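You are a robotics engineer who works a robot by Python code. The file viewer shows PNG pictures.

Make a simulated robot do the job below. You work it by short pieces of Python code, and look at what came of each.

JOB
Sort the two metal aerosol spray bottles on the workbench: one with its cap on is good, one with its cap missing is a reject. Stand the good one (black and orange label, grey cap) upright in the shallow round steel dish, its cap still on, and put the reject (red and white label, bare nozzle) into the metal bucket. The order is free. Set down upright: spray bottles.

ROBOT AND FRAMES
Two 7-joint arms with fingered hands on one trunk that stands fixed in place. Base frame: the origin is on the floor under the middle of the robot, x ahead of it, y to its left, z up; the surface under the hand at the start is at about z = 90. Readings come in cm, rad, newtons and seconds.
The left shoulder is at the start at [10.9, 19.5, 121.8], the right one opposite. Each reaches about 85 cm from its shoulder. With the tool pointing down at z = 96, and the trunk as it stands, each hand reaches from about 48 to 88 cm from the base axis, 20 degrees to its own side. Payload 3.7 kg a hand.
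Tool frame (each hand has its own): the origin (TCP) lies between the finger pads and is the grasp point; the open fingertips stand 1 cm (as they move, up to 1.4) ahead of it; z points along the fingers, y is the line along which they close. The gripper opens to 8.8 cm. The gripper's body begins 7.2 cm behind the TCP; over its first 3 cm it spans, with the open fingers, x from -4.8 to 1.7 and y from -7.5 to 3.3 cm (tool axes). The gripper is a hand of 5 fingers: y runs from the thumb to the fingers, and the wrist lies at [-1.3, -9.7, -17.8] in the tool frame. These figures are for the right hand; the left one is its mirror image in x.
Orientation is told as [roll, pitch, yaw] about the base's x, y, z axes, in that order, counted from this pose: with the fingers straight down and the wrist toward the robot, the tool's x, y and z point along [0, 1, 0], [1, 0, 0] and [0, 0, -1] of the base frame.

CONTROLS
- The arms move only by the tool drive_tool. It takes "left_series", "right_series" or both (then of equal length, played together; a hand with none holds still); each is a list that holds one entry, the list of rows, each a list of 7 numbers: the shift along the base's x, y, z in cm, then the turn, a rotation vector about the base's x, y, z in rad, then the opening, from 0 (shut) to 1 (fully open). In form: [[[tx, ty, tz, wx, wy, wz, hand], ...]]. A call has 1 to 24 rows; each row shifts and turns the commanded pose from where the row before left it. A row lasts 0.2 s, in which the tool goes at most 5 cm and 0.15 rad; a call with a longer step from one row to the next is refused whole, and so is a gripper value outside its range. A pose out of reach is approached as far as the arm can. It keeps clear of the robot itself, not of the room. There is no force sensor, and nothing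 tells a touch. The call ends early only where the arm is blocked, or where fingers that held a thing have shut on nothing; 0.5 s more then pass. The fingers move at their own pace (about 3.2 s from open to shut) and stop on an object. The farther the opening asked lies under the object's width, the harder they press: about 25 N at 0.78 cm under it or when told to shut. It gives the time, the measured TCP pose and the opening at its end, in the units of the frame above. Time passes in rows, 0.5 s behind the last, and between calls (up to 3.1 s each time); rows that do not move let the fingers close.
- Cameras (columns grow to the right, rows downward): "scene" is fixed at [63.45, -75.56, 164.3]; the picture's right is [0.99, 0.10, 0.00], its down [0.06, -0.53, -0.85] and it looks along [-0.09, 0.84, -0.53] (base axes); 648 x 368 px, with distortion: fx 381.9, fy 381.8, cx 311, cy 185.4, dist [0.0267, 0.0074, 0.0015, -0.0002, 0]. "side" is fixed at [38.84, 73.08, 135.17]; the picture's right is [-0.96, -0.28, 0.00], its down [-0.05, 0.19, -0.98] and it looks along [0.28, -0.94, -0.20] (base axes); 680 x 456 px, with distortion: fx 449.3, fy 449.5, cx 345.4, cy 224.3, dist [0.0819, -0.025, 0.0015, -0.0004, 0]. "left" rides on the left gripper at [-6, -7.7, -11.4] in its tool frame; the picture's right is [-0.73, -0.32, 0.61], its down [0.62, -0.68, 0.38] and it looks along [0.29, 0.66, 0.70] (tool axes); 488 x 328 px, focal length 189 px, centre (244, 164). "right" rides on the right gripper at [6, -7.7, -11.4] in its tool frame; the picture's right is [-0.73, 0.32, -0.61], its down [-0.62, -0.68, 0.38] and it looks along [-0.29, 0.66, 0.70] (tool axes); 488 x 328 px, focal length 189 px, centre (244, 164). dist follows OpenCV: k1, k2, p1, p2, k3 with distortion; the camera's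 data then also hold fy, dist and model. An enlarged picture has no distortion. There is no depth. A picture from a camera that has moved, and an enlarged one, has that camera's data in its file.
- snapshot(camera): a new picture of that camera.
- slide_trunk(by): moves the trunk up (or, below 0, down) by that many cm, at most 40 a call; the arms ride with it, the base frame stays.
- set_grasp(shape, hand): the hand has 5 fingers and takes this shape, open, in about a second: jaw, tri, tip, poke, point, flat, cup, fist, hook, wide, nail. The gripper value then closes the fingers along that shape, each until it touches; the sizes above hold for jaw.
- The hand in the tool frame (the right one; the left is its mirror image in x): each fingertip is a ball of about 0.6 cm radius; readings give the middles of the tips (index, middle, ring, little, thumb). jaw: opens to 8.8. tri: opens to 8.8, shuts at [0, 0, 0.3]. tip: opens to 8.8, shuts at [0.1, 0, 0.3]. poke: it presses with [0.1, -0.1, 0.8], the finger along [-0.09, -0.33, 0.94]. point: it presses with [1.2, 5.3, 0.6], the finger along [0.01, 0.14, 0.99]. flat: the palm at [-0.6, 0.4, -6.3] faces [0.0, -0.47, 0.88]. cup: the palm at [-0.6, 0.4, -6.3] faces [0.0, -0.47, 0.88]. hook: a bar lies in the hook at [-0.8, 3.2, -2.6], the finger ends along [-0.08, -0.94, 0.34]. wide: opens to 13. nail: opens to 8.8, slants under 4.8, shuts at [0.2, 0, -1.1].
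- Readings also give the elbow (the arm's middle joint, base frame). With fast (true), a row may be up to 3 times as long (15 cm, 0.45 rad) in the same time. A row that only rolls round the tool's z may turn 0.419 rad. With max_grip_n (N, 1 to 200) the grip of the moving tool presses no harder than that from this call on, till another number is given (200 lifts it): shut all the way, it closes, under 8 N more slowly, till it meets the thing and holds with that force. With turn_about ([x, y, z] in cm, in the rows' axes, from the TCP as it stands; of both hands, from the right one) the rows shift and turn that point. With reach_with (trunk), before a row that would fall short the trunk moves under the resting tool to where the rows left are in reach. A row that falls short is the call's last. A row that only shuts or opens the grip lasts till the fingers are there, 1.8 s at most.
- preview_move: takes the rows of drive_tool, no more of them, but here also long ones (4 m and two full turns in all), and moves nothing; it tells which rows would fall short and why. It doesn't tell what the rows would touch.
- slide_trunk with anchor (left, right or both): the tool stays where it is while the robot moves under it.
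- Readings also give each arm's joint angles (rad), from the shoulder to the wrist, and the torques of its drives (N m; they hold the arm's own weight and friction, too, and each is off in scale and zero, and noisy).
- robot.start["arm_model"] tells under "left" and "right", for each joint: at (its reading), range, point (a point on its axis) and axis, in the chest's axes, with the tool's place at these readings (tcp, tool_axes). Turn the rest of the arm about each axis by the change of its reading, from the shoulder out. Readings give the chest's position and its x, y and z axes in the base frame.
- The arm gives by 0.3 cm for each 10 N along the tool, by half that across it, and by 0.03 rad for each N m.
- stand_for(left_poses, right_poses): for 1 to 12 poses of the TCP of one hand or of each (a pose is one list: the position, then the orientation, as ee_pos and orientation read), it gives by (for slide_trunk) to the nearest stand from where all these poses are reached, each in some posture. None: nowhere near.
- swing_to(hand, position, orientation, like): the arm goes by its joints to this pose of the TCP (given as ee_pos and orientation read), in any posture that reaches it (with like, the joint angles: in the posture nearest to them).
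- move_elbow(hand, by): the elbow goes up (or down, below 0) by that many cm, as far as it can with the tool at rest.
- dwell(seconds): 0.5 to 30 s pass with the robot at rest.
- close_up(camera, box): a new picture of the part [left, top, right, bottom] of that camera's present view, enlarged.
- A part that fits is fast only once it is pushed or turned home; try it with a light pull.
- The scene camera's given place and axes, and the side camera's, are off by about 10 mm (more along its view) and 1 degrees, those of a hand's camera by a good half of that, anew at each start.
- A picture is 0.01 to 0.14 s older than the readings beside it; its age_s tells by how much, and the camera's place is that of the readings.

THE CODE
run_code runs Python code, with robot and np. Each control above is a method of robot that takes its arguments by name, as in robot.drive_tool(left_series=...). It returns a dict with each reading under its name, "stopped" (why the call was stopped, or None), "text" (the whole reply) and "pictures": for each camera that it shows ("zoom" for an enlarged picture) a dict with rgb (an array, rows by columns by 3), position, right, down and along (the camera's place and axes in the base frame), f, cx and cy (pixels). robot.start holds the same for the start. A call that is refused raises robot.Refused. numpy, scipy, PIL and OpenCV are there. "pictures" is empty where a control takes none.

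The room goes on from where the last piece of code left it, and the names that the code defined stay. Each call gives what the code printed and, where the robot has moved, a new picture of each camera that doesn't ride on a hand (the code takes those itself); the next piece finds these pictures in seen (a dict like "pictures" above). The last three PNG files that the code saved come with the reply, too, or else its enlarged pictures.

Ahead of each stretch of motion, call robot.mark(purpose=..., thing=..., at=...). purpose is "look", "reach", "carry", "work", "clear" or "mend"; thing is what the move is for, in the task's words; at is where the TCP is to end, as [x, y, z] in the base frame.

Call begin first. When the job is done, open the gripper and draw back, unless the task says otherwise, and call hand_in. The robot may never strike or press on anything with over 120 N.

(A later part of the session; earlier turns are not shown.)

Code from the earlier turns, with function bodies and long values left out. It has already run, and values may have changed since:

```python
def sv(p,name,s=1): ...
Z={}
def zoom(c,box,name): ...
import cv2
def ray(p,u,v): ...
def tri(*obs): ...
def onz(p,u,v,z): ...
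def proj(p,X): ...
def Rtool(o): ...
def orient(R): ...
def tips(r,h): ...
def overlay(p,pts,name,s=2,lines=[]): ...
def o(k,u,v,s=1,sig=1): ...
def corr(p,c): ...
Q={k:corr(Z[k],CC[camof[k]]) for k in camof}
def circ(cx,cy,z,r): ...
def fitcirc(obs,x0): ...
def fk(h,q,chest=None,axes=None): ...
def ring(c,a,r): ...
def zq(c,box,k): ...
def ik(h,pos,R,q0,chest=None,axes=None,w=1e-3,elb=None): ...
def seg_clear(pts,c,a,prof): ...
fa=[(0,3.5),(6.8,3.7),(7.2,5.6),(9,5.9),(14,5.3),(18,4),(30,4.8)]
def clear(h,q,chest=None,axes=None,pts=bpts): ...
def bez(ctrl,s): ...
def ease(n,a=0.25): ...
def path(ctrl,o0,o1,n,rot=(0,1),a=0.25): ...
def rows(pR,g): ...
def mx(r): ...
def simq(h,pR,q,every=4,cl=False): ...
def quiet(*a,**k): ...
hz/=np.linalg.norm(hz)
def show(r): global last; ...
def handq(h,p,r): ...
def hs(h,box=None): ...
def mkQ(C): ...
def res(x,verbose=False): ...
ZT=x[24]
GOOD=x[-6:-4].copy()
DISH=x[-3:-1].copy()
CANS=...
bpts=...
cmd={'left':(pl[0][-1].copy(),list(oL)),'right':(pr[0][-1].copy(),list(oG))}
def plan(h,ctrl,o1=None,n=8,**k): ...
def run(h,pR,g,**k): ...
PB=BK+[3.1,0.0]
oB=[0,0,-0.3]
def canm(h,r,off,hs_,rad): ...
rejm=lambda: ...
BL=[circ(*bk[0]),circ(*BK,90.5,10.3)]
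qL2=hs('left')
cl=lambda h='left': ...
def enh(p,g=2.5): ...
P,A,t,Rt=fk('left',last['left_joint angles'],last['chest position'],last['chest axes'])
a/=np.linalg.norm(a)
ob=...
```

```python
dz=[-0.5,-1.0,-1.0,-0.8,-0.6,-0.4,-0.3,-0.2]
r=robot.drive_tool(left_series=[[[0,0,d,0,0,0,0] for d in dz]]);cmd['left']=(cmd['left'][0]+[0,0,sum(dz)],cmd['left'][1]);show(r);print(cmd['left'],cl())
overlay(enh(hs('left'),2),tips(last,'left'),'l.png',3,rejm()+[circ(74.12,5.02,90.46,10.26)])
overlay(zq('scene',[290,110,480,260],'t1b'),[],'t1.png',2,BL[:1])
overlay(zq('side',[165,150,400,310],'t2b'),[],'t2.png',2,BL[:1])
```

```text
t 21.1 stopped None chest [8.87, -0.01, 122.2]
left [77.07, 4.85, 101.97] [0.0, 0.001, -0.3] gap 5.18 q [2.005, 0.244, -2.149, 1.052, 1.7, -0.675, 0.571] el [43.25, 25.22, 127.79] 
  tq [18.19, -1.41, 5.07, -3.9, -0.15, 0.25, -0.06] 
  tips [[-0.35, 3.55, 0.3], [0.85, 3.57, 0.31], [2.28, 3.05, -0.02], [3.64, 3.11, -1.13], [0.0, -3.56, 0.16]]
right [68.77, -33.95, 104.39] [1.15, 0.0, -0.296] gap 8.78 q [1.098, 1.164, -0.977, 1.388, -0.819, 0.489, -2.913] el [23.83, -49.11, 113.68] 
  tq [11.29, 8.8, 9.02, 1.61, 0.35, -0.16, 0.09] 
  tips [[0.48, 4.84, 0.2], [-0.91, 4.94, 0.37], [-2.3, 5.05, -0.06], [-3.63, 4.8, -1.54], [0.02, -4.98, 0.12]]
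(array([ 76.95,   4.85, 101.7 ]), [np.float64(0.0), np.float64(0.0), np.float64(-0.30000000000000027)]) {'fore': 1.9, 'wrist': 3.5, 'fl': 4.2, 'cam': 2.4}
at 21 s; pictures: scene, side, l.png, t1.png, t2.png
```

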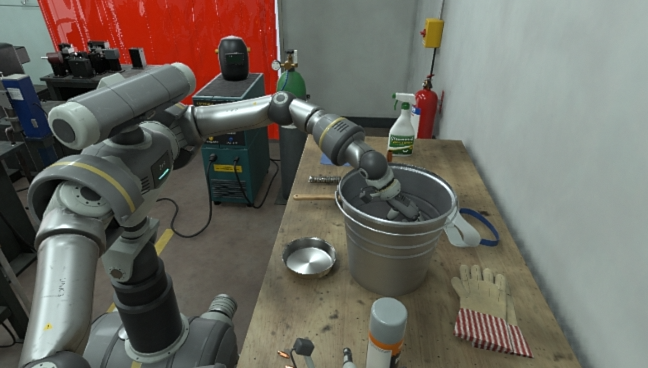

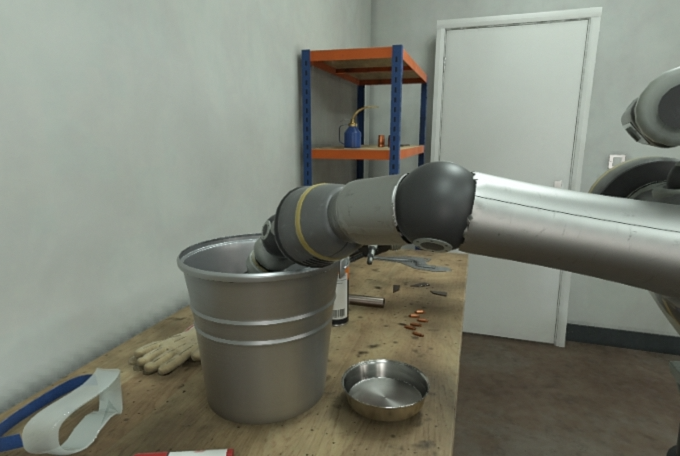

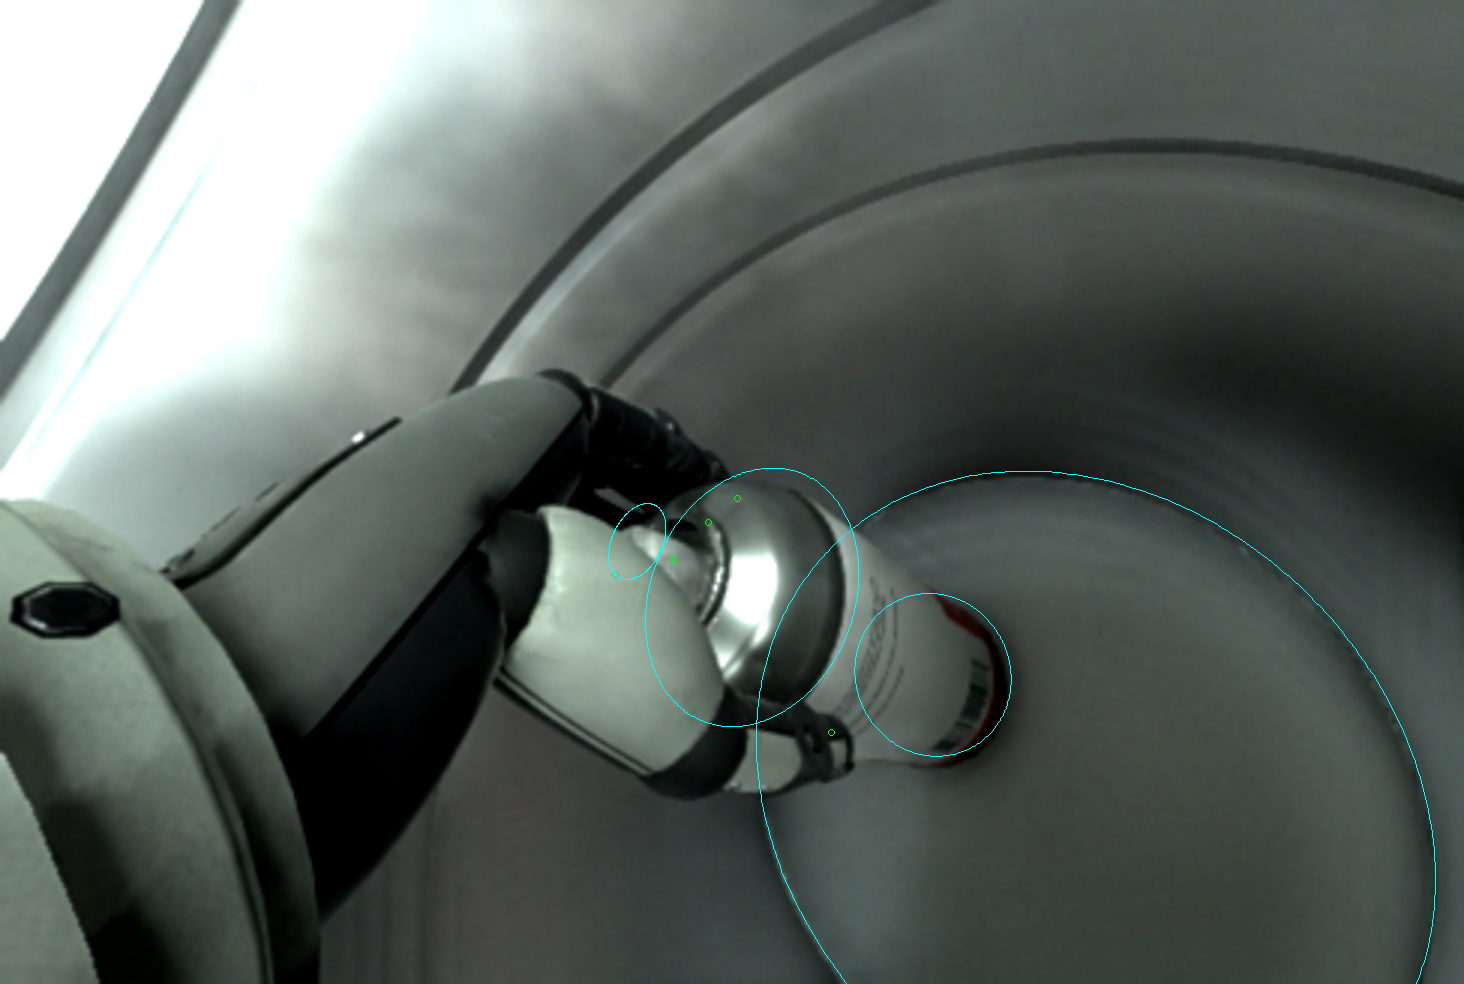

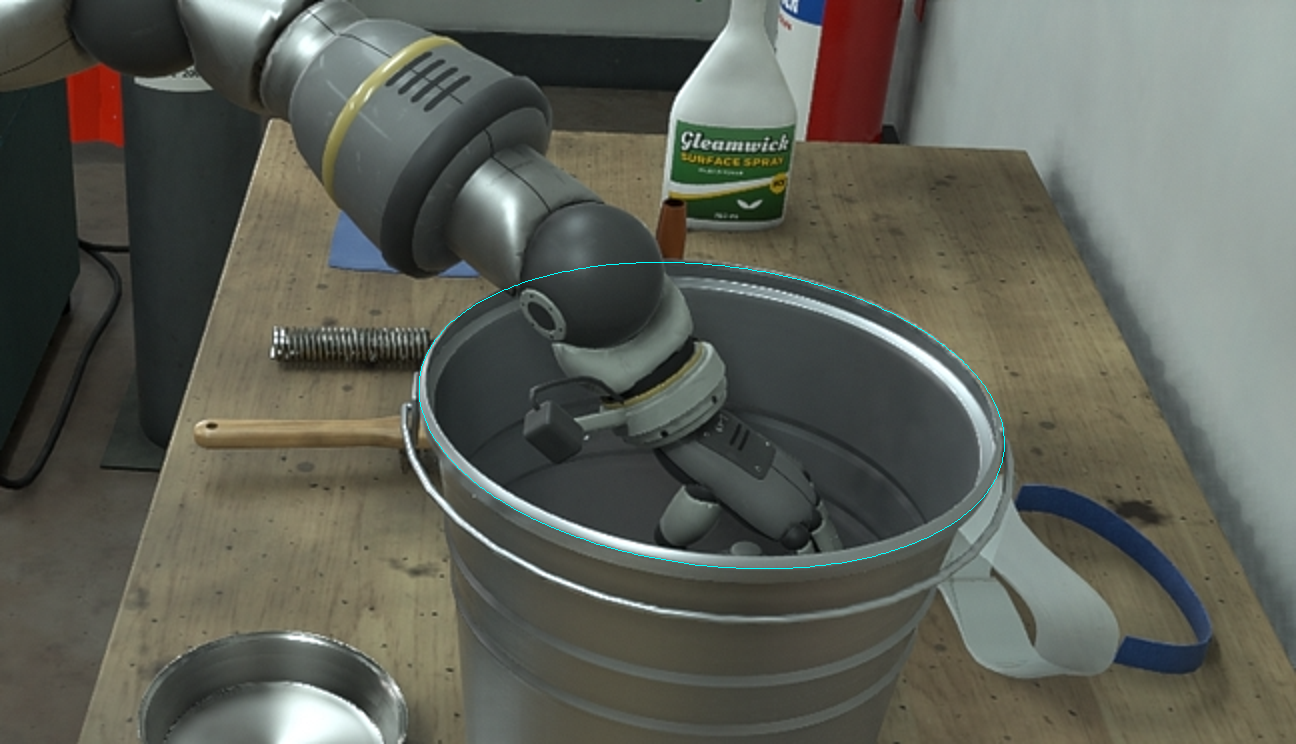

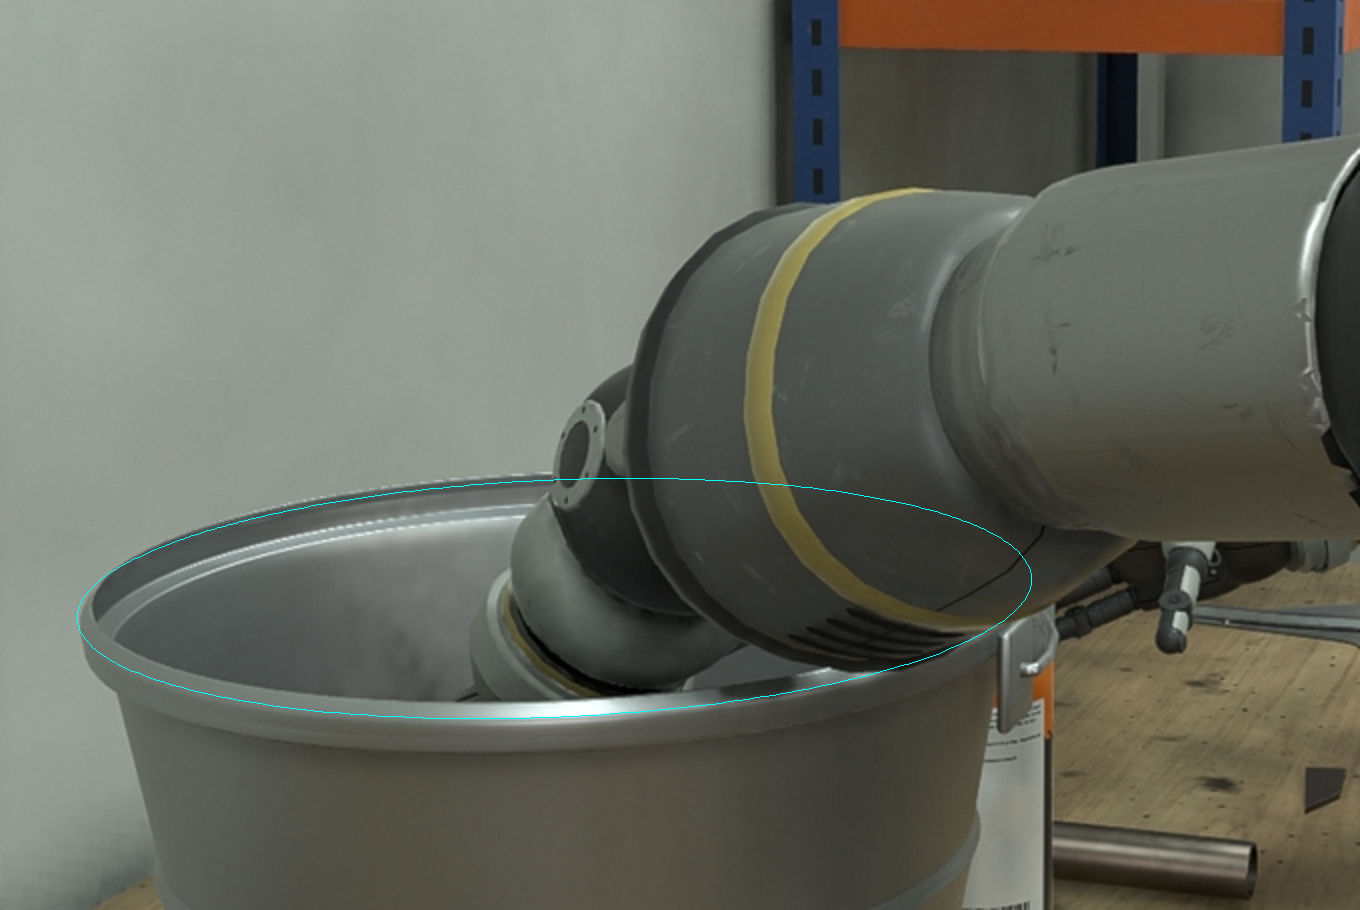

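```python
robot.mark(purpose='clear',thing='reject spray bottle in the metal bucket',at=[62,18,128])
pp=plan('left',[[76.95,4.85,119]],n=9,a=0.35)
r=robot.drive_tool(left_series=[[[0,0,0,0,0,0,1.0]]+rows(pp,1)]);cmd['left']=(pp[0][-1].copy(),cmd['left'][1]);show(r)
IN=[circ(77.0,4.9,90.5,3.15),circ(77.0,4.9,103,3.15),circ(77.0,4.9,106.45,.8)]
overlay(hs('left'),[],'l.png',3,IN)
overlay(zq('scene',[290,110,480,260],'t1b'),[],'t1.png',2,BL[:1]+IN[2:])
overlay(hs('right'),tips(last,'right'),'r.png',3,CANS[3:])
```

```text
t 25.4 stopped None chest [8.85, -0.03, 122.22]
left [77.03, 4.82, 119.2] [-0.002, 0.001, -0.3] gap 8.12 q [2.197, 0.22, -1.984, 0.897, 1.876, -0.99, 0.36] el [41.36, 24.22, 134.47] 
  tq [17.9, -0.41, 4.88, -5.16, -0.23, 0.17, -0.07] 
  tips [[-0.49, 4.94, 0.2], [0.98, 4.96, 0.3], [2.24, 5.0, 0.0], [3.53, 4.81, -1.62], [-0.04, -5.1, 0.16]]
right [68.76, -33.95, 104.4] [1.15, 0.0, -0.296] gap 8.78 q [1.098, 1.164, -0.977, 1.388, -0.819, 0.489, -2.913] el [23.83, -49.11, 113.68] 
  tq [11.91, 9.54, 8.93, 1.64, 0.33, -0.14, 0.07] 
  tips [[0.48, 4.84, 0.2], [-0.91, 4.94, 0.37], [-2.3, 5.05, -0.06], [-3.63, 4.8, -1.54], [0.02, -4.98, 0.12]]
at 26 s; pictures: scene, side, l.png, t1.png, r.png
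```

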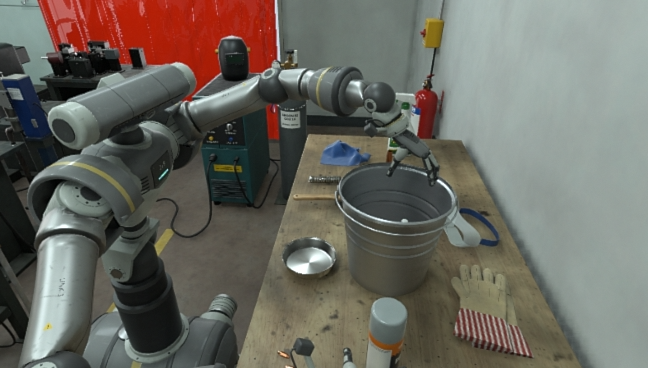

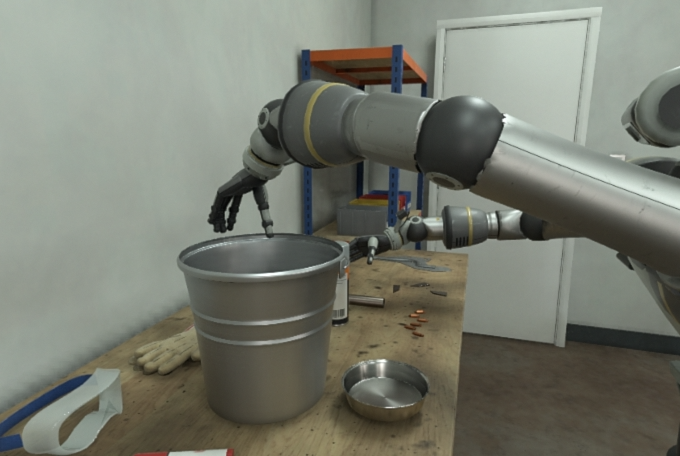

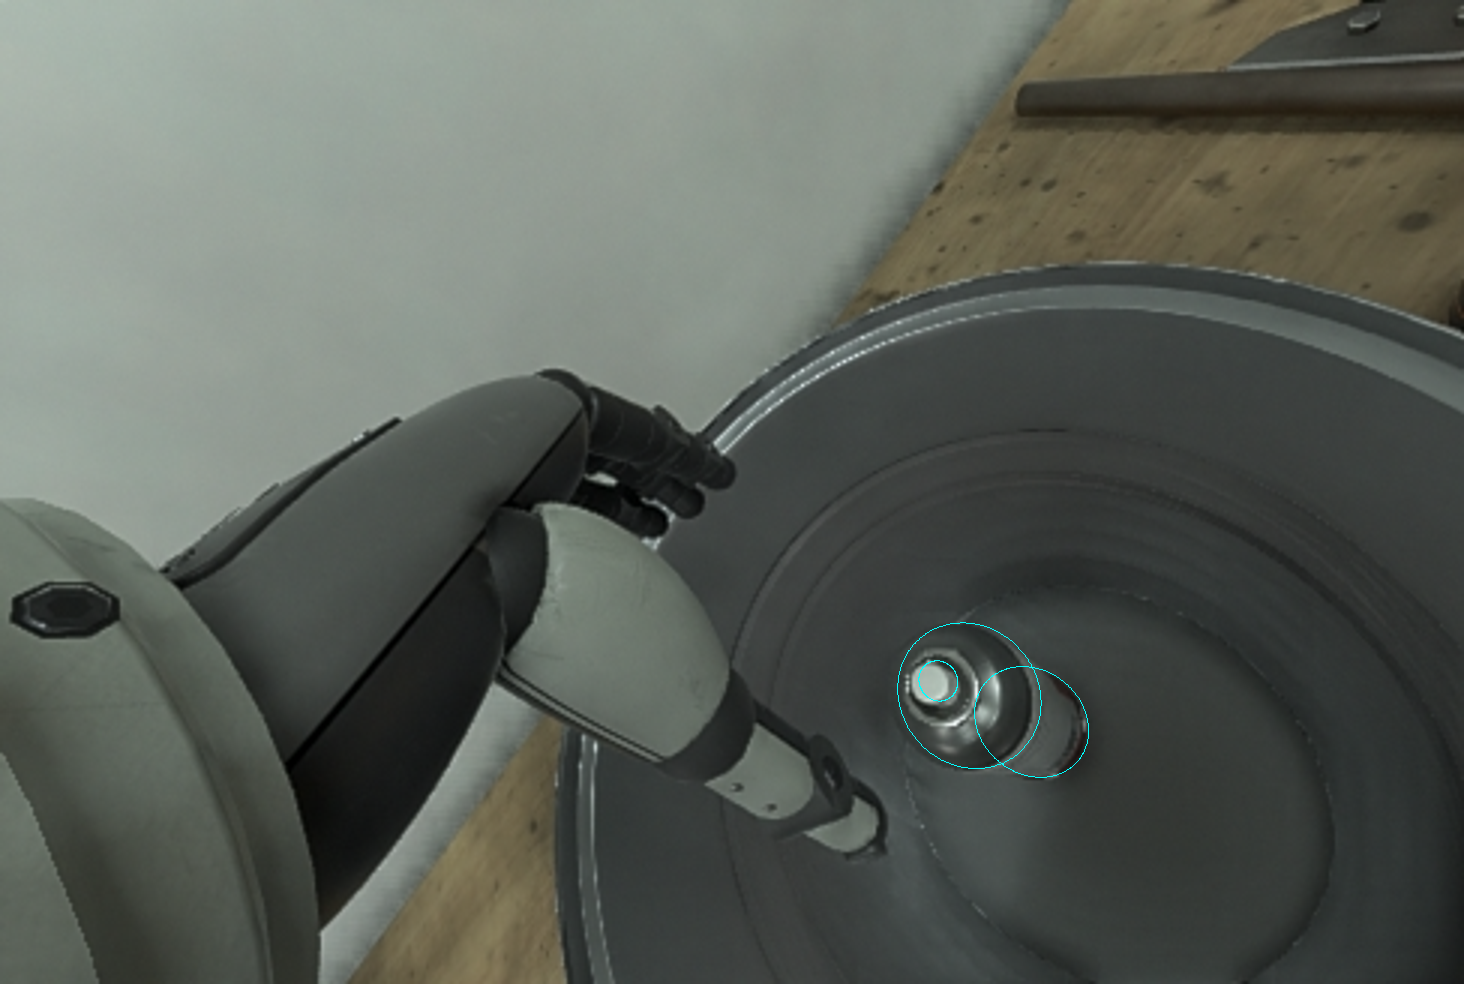

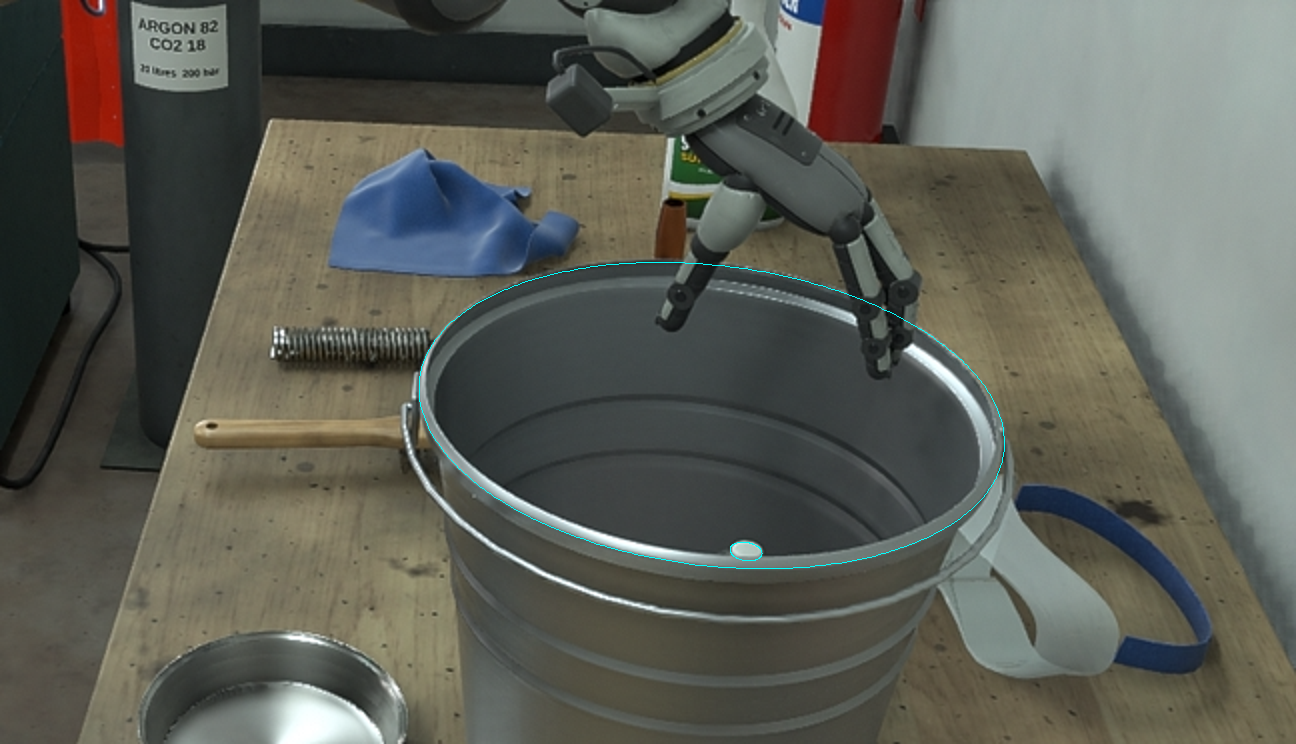

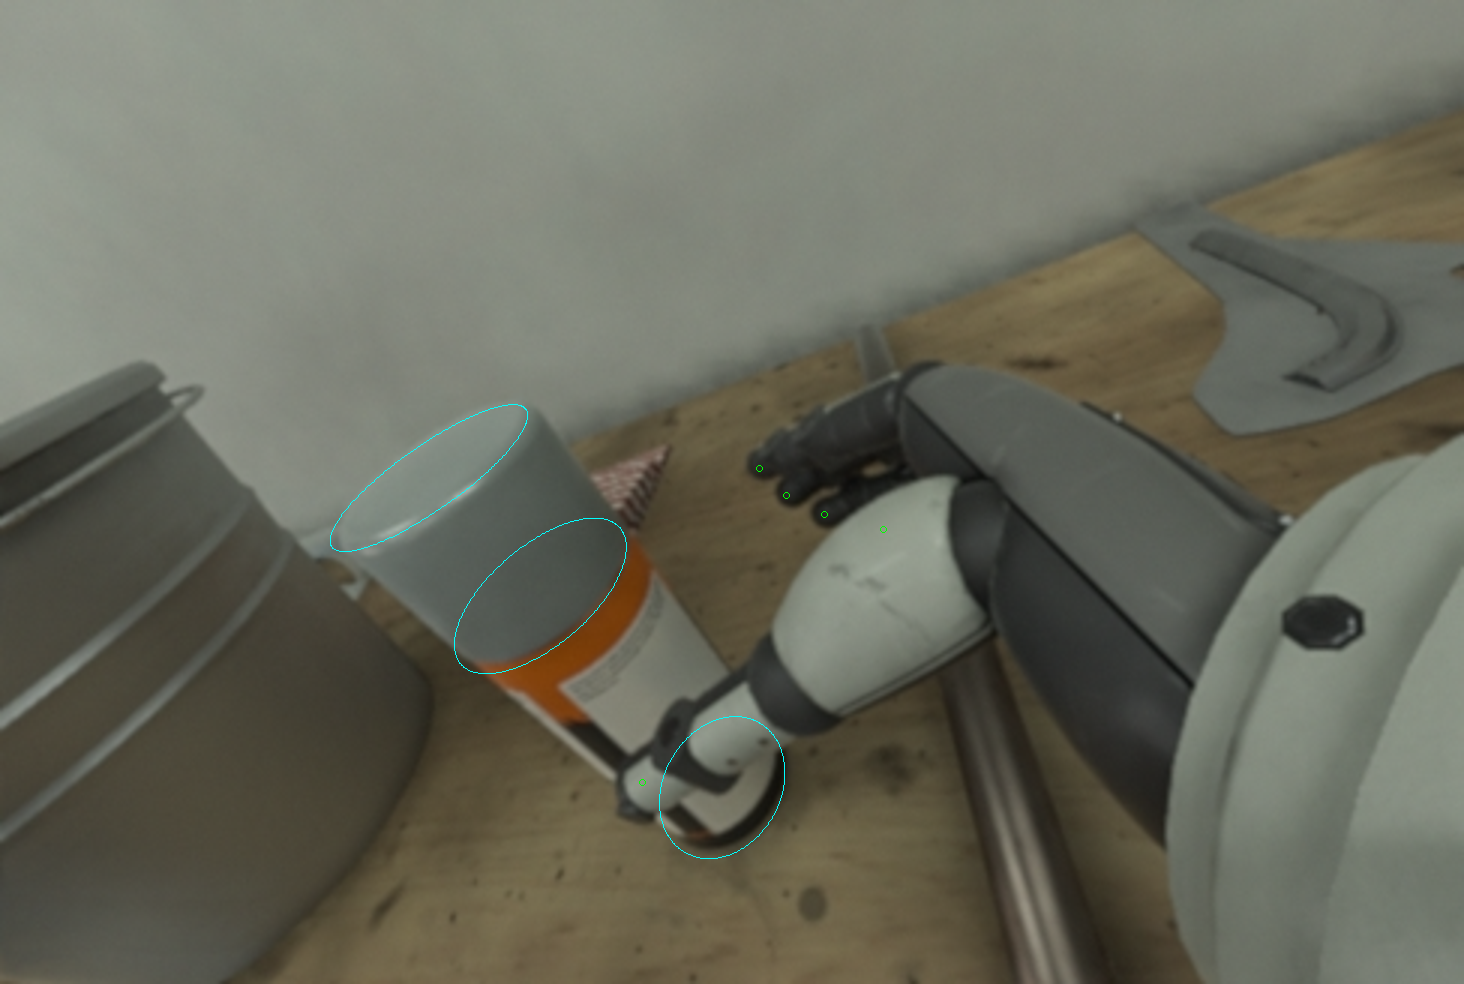

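```python
run('left',plan('left',[[76,5.5,126],[62,18,128]],[0,0,-0.2],n=10),1)
gp=np.array([*GOOD,100.7])+0.45*hz
robot.mark(purpose='reach',thing='good spray bottle',at=[*map(float,gp)])
run('right',plan('right',[gp],n=7,a=0.35),1)
overlay(hs('right'),tips(last,'right'),'r.png',3,CANS[3:])
overlay(zq('scene',[320,280,450,368],'t1b'),tips(last,'right'),'t1.png',2,CANS[3:])
overlay(zq('side',[310,225,410,335],'t2b'),tips(last,'right'),'t2.png',2,CANS[3:])
```

```text
t 30.7 stopped None chest [8.92, 0.05, 122.1]
left [62.12, 18.08, 128.17] [-0.001, 0.0, -0.204] gap 8.12 q [2.606, 0.761, -2.025, 1.625, 1.798, -1.161, 0.614] el [29.28, 40.45, 140.36] 
  tq [12.48, -5.24, 6.73, -5.4, -0.25, 0.16, -0.13] 
  tips [[-0.49, 4.94, 0.2], [0.98, 4.96, 0.3], [2.27, 4.96, 0.15], [3.53, 4.81, -1.62], [-0.04, -5.1, 0.16]]
right [68.76, -33.95, 104.41] [1.15, 0.0, -0.296] gap 8.78 q [1.101, 1.168, -0.977, 1.391, -0.82, 0.489, -2.909] el [24.06, -48.97, 113.28] 
  tq [12.03, 9.71, 9.08, 1.99, 0.31, -0.16, 0.08] 
  tips [[0.48, 4.84, 0.2], [-0.91, 4.94, 0.37], [-2.3, 5.05, -0.06], [-3.63, 4.8, -1.54], [0.02, -4.98, 0.12]]
t 32.4 stopped None chest [8.93, 0.06, 122.11]
left [62.15, 18.06, 128.18] [-0.002, -0.002, -0.206] gap 8.12 q [2.604, 0.759, -2.025, 1.625, 1.798, -1.161, 0.613] el [29.28, 40.45, 140.36] 
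  tq [12.22, -4.48, 6.62, -5.56, -0.33, 0.24, -0.09] 
  tips [[-0.49, 4.94, 0.2], [0.98, 4.96, 0.3], [2.27, 4.96, 0.15], [3.53, 4.81, -1.62], [-0.04, -5.1, 0.16]]
right [71.15, -26.64, 100.71] [1.152, 0.001, -0.296] gap 8.78 q [1.148, 1.038, -1.108, 1.417, -0.986, 0.323, -2.761] el [27.55, -46.73, 111.74] 
  tq [13.28, 7.64, 8.61, 1.69, 0.18, -0.29, 0.1] 
  tips [[0.48, 4.84, 0.2], [-0.91, 4.94, 0.37], [-2.3, 5.05, -0.06], [-3.63, 4.8, -1.54], [0.02, -4.98, 0.12]]
at 33 s; pictures: scene, side, r.png, t1.png, t2.png
```

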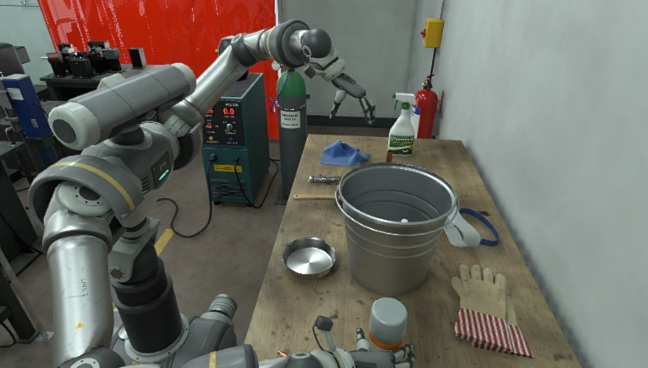

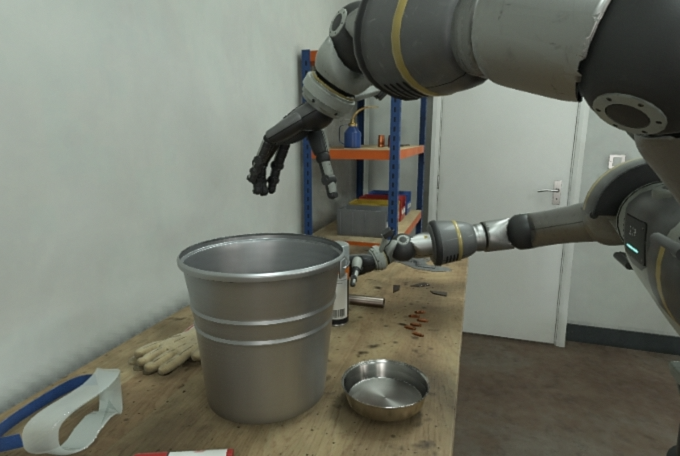

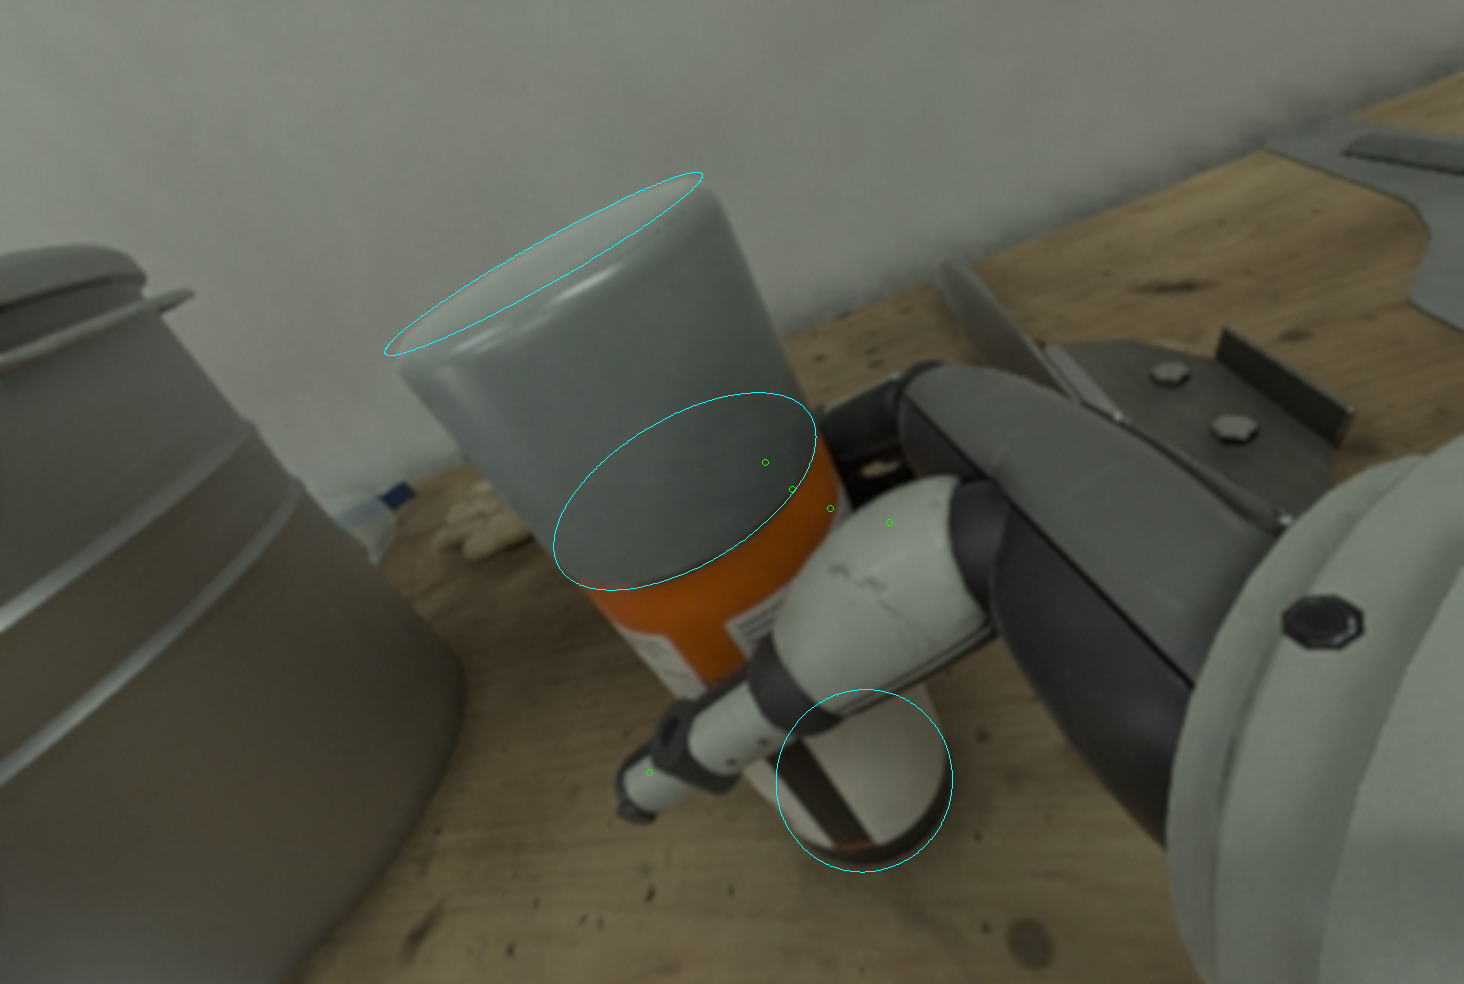

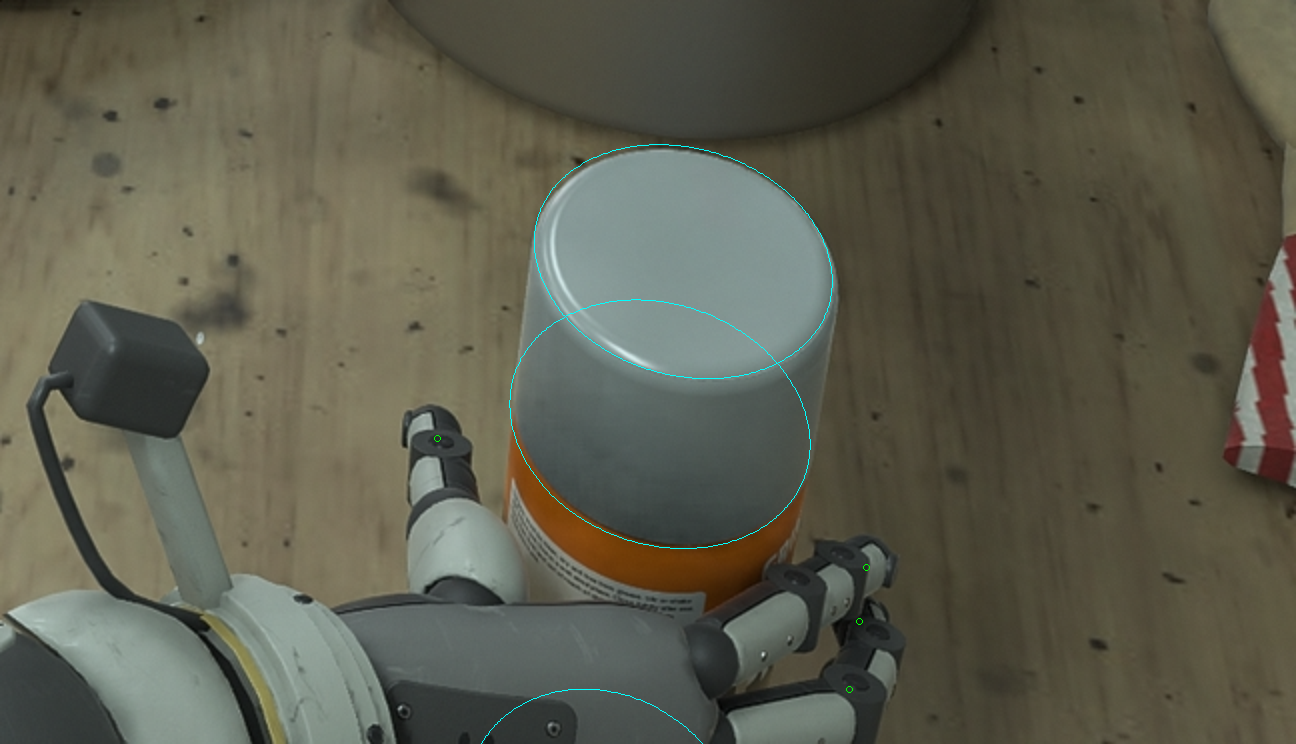

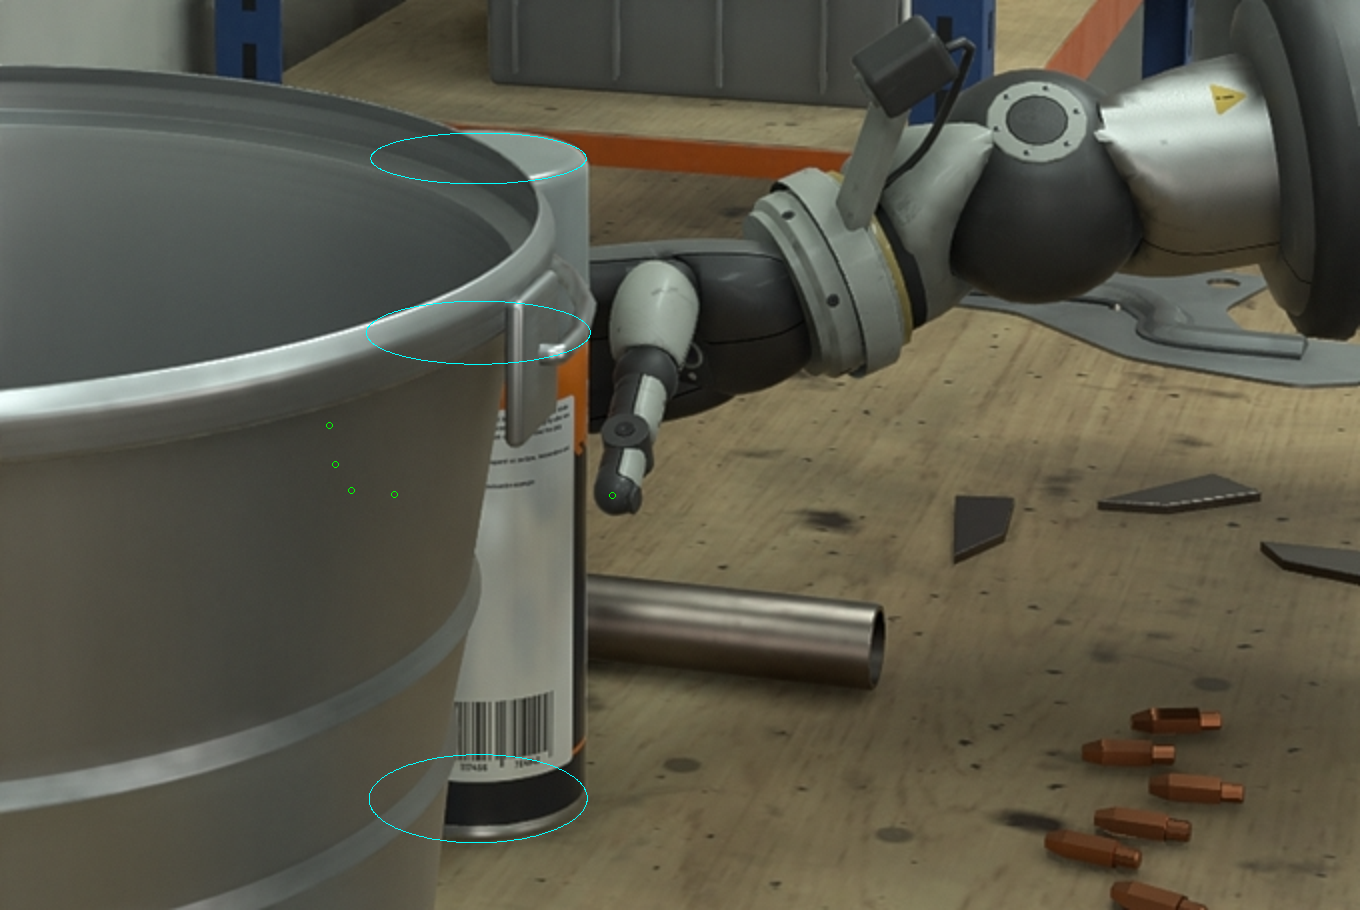

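```python
r=robot.drive_tool(right_series=[[[0,0,0,0,0,0,0.0]]],max_grip_n=25);show(r);RGR=r
offR=Rtool(r['right_orientation']).T@(np.array([*GOOD,ZT])-r['right_ee_pos']);print(offR)
goodm=lambda:canm('right',last,offR,[0,14.4,19.6],[3.15,3.2,3.1])
overlay(hs('right'),[],'r0.png',2,CANS[3:])
if 4.8<r['right_finger_gap']<6.8:
    robot.mark(purpose='carry',thing='good spray bottle into the steel dish',at=[float(DISH[0]),float(DISH[1]+.4),101.9])
    run('right',plan('right',[gp+[0,0,2.5],gp+[-0.7,0.1,4]],n=5),0)
overlay(hs('right'),[],'r.png',2,goodm())
overlay(zq('side',[310,215,410,335],'t2b'),tips(last,'right'),'t2.png',2,goodm())
```

```text
t 36.9 stopped None chest [8.94, 0.06, 122.11]
left [62.17, 18.06, 128.16] [-0.002, -0.002, -0.206] gap 8.12 q [2.604, 0.759, -2.025, 1.625, 1.798, -1.161, 0.613] el [29.28, 40.45, 140.36] 
  tq [12.13, -4.63, 6.72, -5.04, -0.35, 0.19, -0.06] 
  tips [[-0.49, 4.94, 0.2], [0.98, 4.96, 0.3], [2.27, 4.96, 0.15], [3.53, 4.81, -1.62], [-0.04, -5.1, 0.16]]
right [71.17, -26.65, 100.73] [1.15, -0.005, -0.296] gap 5.3 q [1.148, 1.038, -1.105, 1.417, -0.986, 0.321, -2.768] el [27.55, -46.73, 111.74] 
  tq [12.24, 7.38, 9.03, 1.42, 0.37, -0.12, 0.13] 
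  tips [[0.54, 3.56, 0.32], [-0.95, 3.71, 0.27], [-2.35, 3.74, -0.04], [-3.62, 3.23, -0.98], [0.08, -3.43, 0.29]]
[-9.83550762 -0.05256302  3.92512617]
t 38.3 stopped None chest [8.97, 0.03, 122.1]
left [62.16, 17.96, 128.2] [0.0, -0.002, -0.206] gap 8.12 q [2.606, 0.759, -2.025, 1.625, 1.798, -1.161, 0.614] el [29.17, 40.4, 140.09] 
  tq [11.59, -5.04, 6.24, -5.13, -0.38, 0.26, -0.06] 
  tips [[-0.49, 4.94, 0.2], [0.98, 4.96, 0.3], [2.27, 4.96, 0.15], [3.53, 4.81, -1.62], [-0.04, -5.1, 0.16]]
right [70.48, -26.59, 104.64] [1.152, 0.001, -0.299] gap 5.15 q [1.267, 1.105, -1.194, 1.504, -1.079, 0.319, -2.583] el [26.69, -47.92, 114.12] 
  tq [14.73, 6.87, 11.07, 2.14, 0.41, -0.71, 0.21] 
  tips [[0.5, 3.5, 0.3], [-0.95, 3.71, 0.27], [-2.35, 3.74, -0.04], [-3.61, 3.13, -0.94], [0.08, -3.43, 0.29]]
at 38 s; pictures: scene, side, r0.png, r.png, t2.png
```

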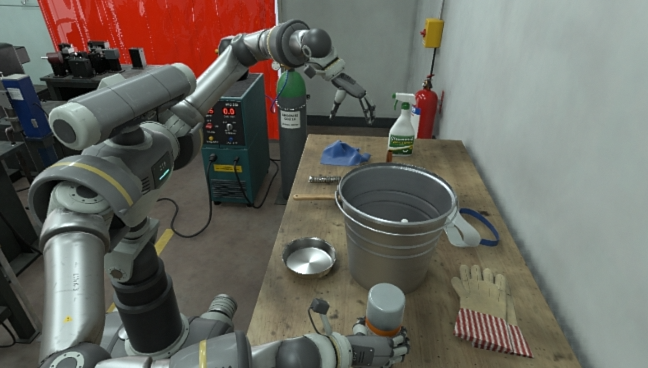

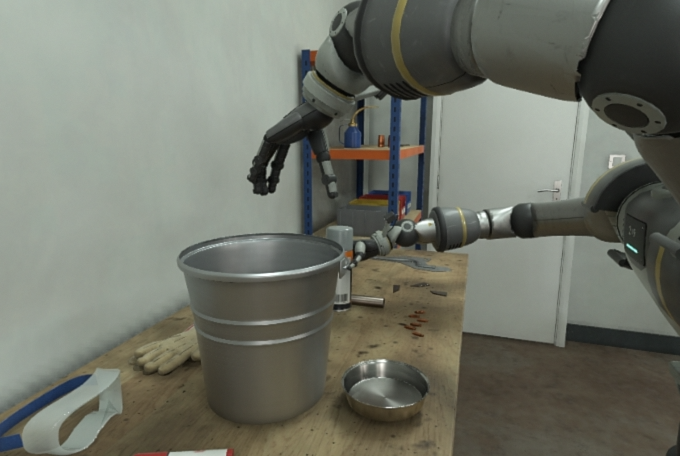

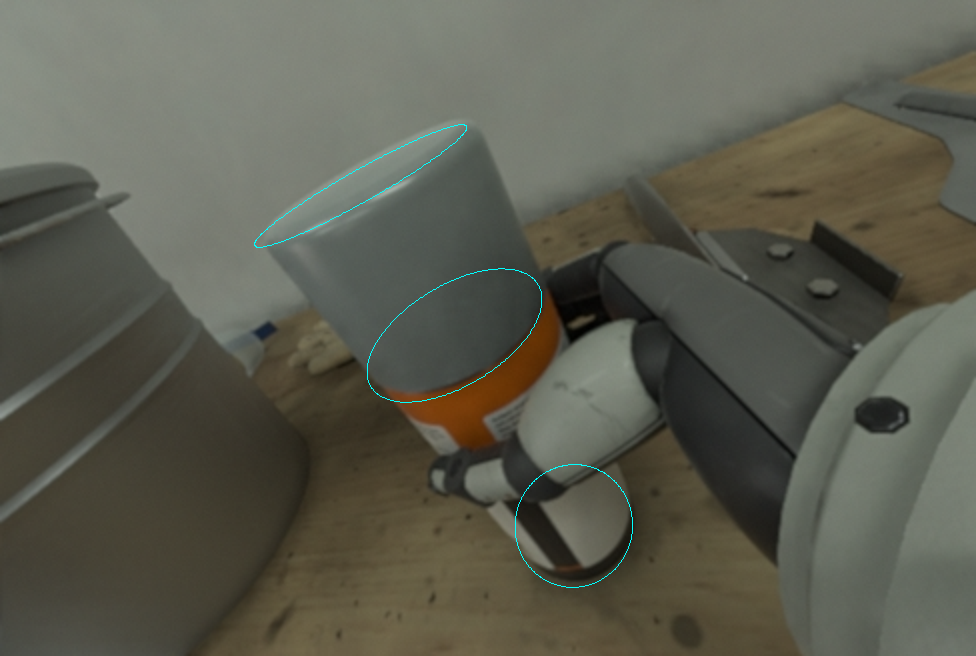

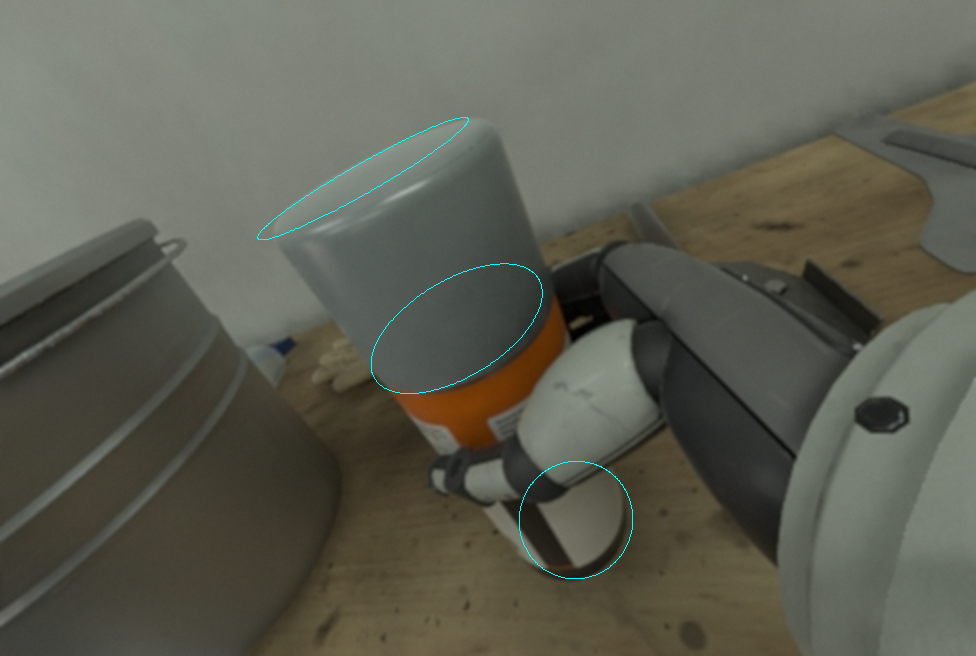

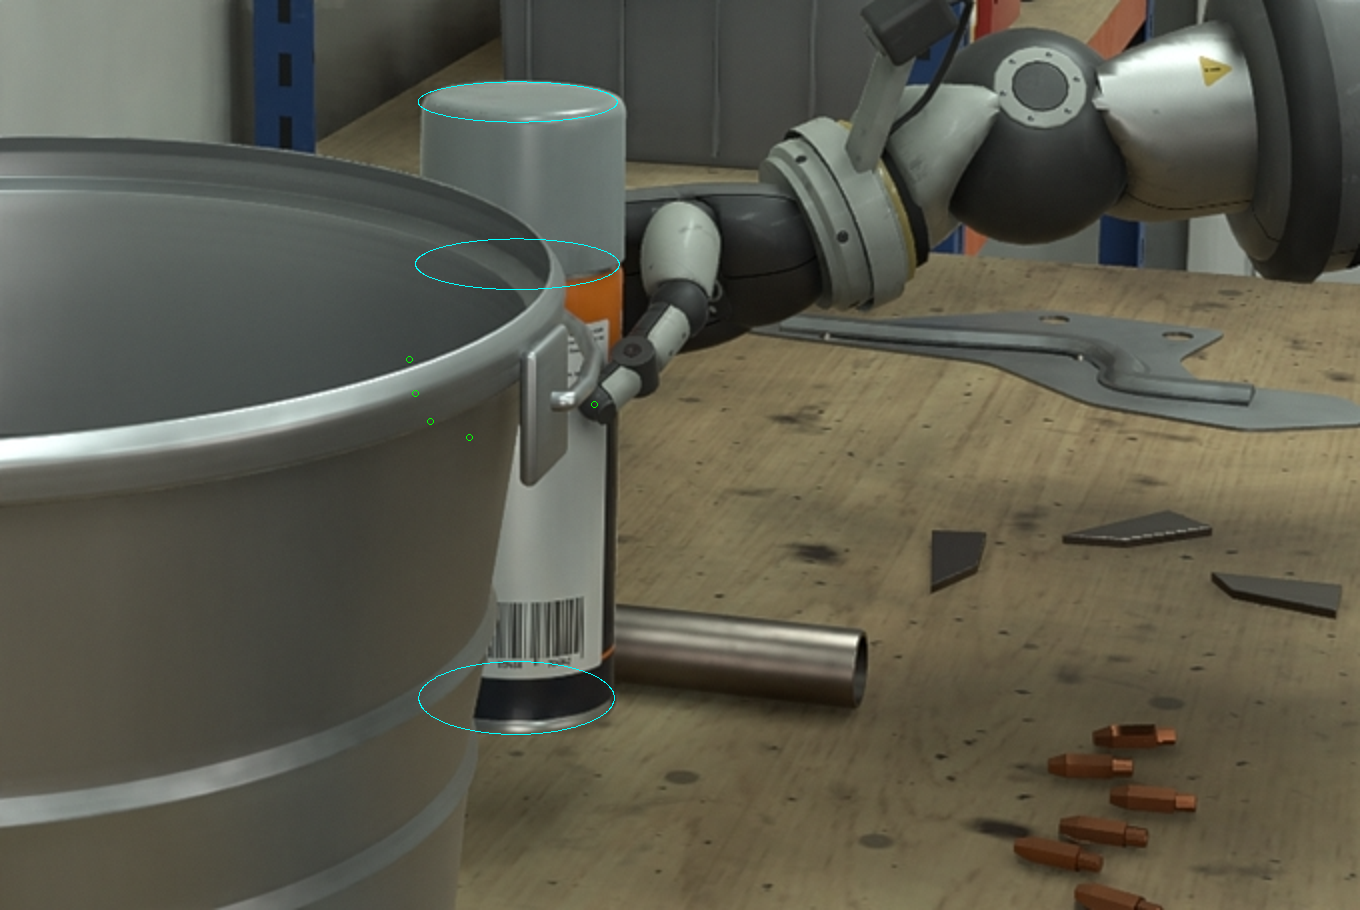

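```python
oD=[1.15,0,0.22]
dp=np.array([DISH[0]-0.3,DISH[1],91.35])-Rtool(oD)@offR;print(dp)
pp=plan('right',[[62,-25,108],[50,-18,107.5],[50.5,-4,107.2],[dp[0],dp[1],106.6]],oD,n=20)
bail=np.array([[74+15.2*np.cos(a),4.9-15.5*np.sin(a),113-3*np.sin(a)] for a in np.linspace(0,np.pi,90)])
outer=np.vstack([bail]+[circ(74,4.9,z,10.8+(z-90)*2.5/24.5)[::3] for z in np.arange(91,114.5,1.)]+[circ(74,4.9,115.3,14.1)])
m=[]
for p,R in zip(*pp):
    c=p+R@offR;F=p+np.array([[1,4.3,.3],[1,5,-3],[-1,5.6,-3],[-2.5,5.6,-3],[-4,5,-3],[1.7,3.5,-7]])@R.T
    m.append((round(float(seg_clear(outer,c,np.array([0,0,1.]),[(0,3.3),(19.7,3.3)])),1),round(float(np.linalg.norm(outer[:,None]-F,axis=2).min()),1)))
print(m,mx(rows(pp,0)))
pv=robot.preview_move(right_series=[rows(pp,0)+[[0,0,-4.8,0,0,0,0]]]);print(pv['text'])
dz_=zq('scene',[235,220,355,320],'chk');print('dish view diff',np.abs(dz_['rgb'][195:222,330:420].astype(float)-Z['t1']['rgb'][195:222,330:420]).mean())
if pv['text'].startswith('every') and np.min(m)>2.5:
    run('right',pp,0)
    DL=[circ(*DISH,91.35,6.25),circ(*DISH,94.1,7.5)]
    overlay(hs('right'),[],'r.png',2,goodm()+DL)
    overlay(zq('scene',[250,160,370,290],'t1b'),[],'t1.png',2,goodm()+DL)
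    overlay(zq('side',[320,235,460,425],'t2b'),tips(last,'right'),'t2.png',2,goodm()+DL)
```

```text
[ 52.2659166    3.76676214 101.93086143]
[(13.3, 17.2), (13.2, 17.1), (13.2, 16.8), (13.1, 16.4), (12.9, 15.7), (12.6, 14.9), (12.2, 14.0), (11.8, 13.0), (11.3, 12.0), (10.6, 11.0), (9.9, 10.0), (9.1, 8.9), (8.2, 8.0), (7.3, 7.1), (6.4, 6.2), (5.4, 5.0), (4.6, 4.3), (4.0, 4.0), (3.6, 3.6), (3.3, 3.1), (3.2, 3.0)] (np.float64(2.67), np.float64(0.035))
every row is in reach
right fingertips at the last pose, as now bent (base frame): [[55.6, 5.0, 102.2], [55.9, 4.4, 100.8], [56.1, 3.6, 99.8], [55.9, 2.1, 99.0], [48.9, 3.3, 101.7]]
dish view diff 18.67366255144033
t 44.7 stopped None chest [8.83, 0.04, 122.14]
left [62.16, 17.99, 128.18] [-0.002, -0.002, -0.206] gap 8.12 q [2.602, 0.759, -2.025, 1.625, 1.798, -1.161, 0.614] el [29.17, 40.4, 140.09] 
  tq [11.81, -4.54, 6.38, -5.14, -0.32, 0.22, -0.07] 
  tips [[-0.49, 4.94, 0.2], [0.98, 4.96, 0.3], [2.27, 4.96, 0.15], [3.53, 4.81, -1.62], [-0.04, -5.1, 0.16]]
right [52.16, 3.73, 106.59] [1.145, 0.003, 0.221] gap 5.12 q [1.325, 0.846, -1.335, 2.103, -2.14, 0.407, -1.555] el [33.09, -42.62, 112.03] 
  tq [13.8, 2.5, 10.08, 2.89, 0.06, -1.16, 0.15] 
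  tips [[0.5, 3.5, 0.3], [-0.86, 3.67, 0.25], [-2.35, 3.74, -0.04], [-3.61, 3.13, -0.94], [0.01, -3.38, 0.19]]
at 45 s; pictures: scene, side, r.png, t1.png, t2.png
```

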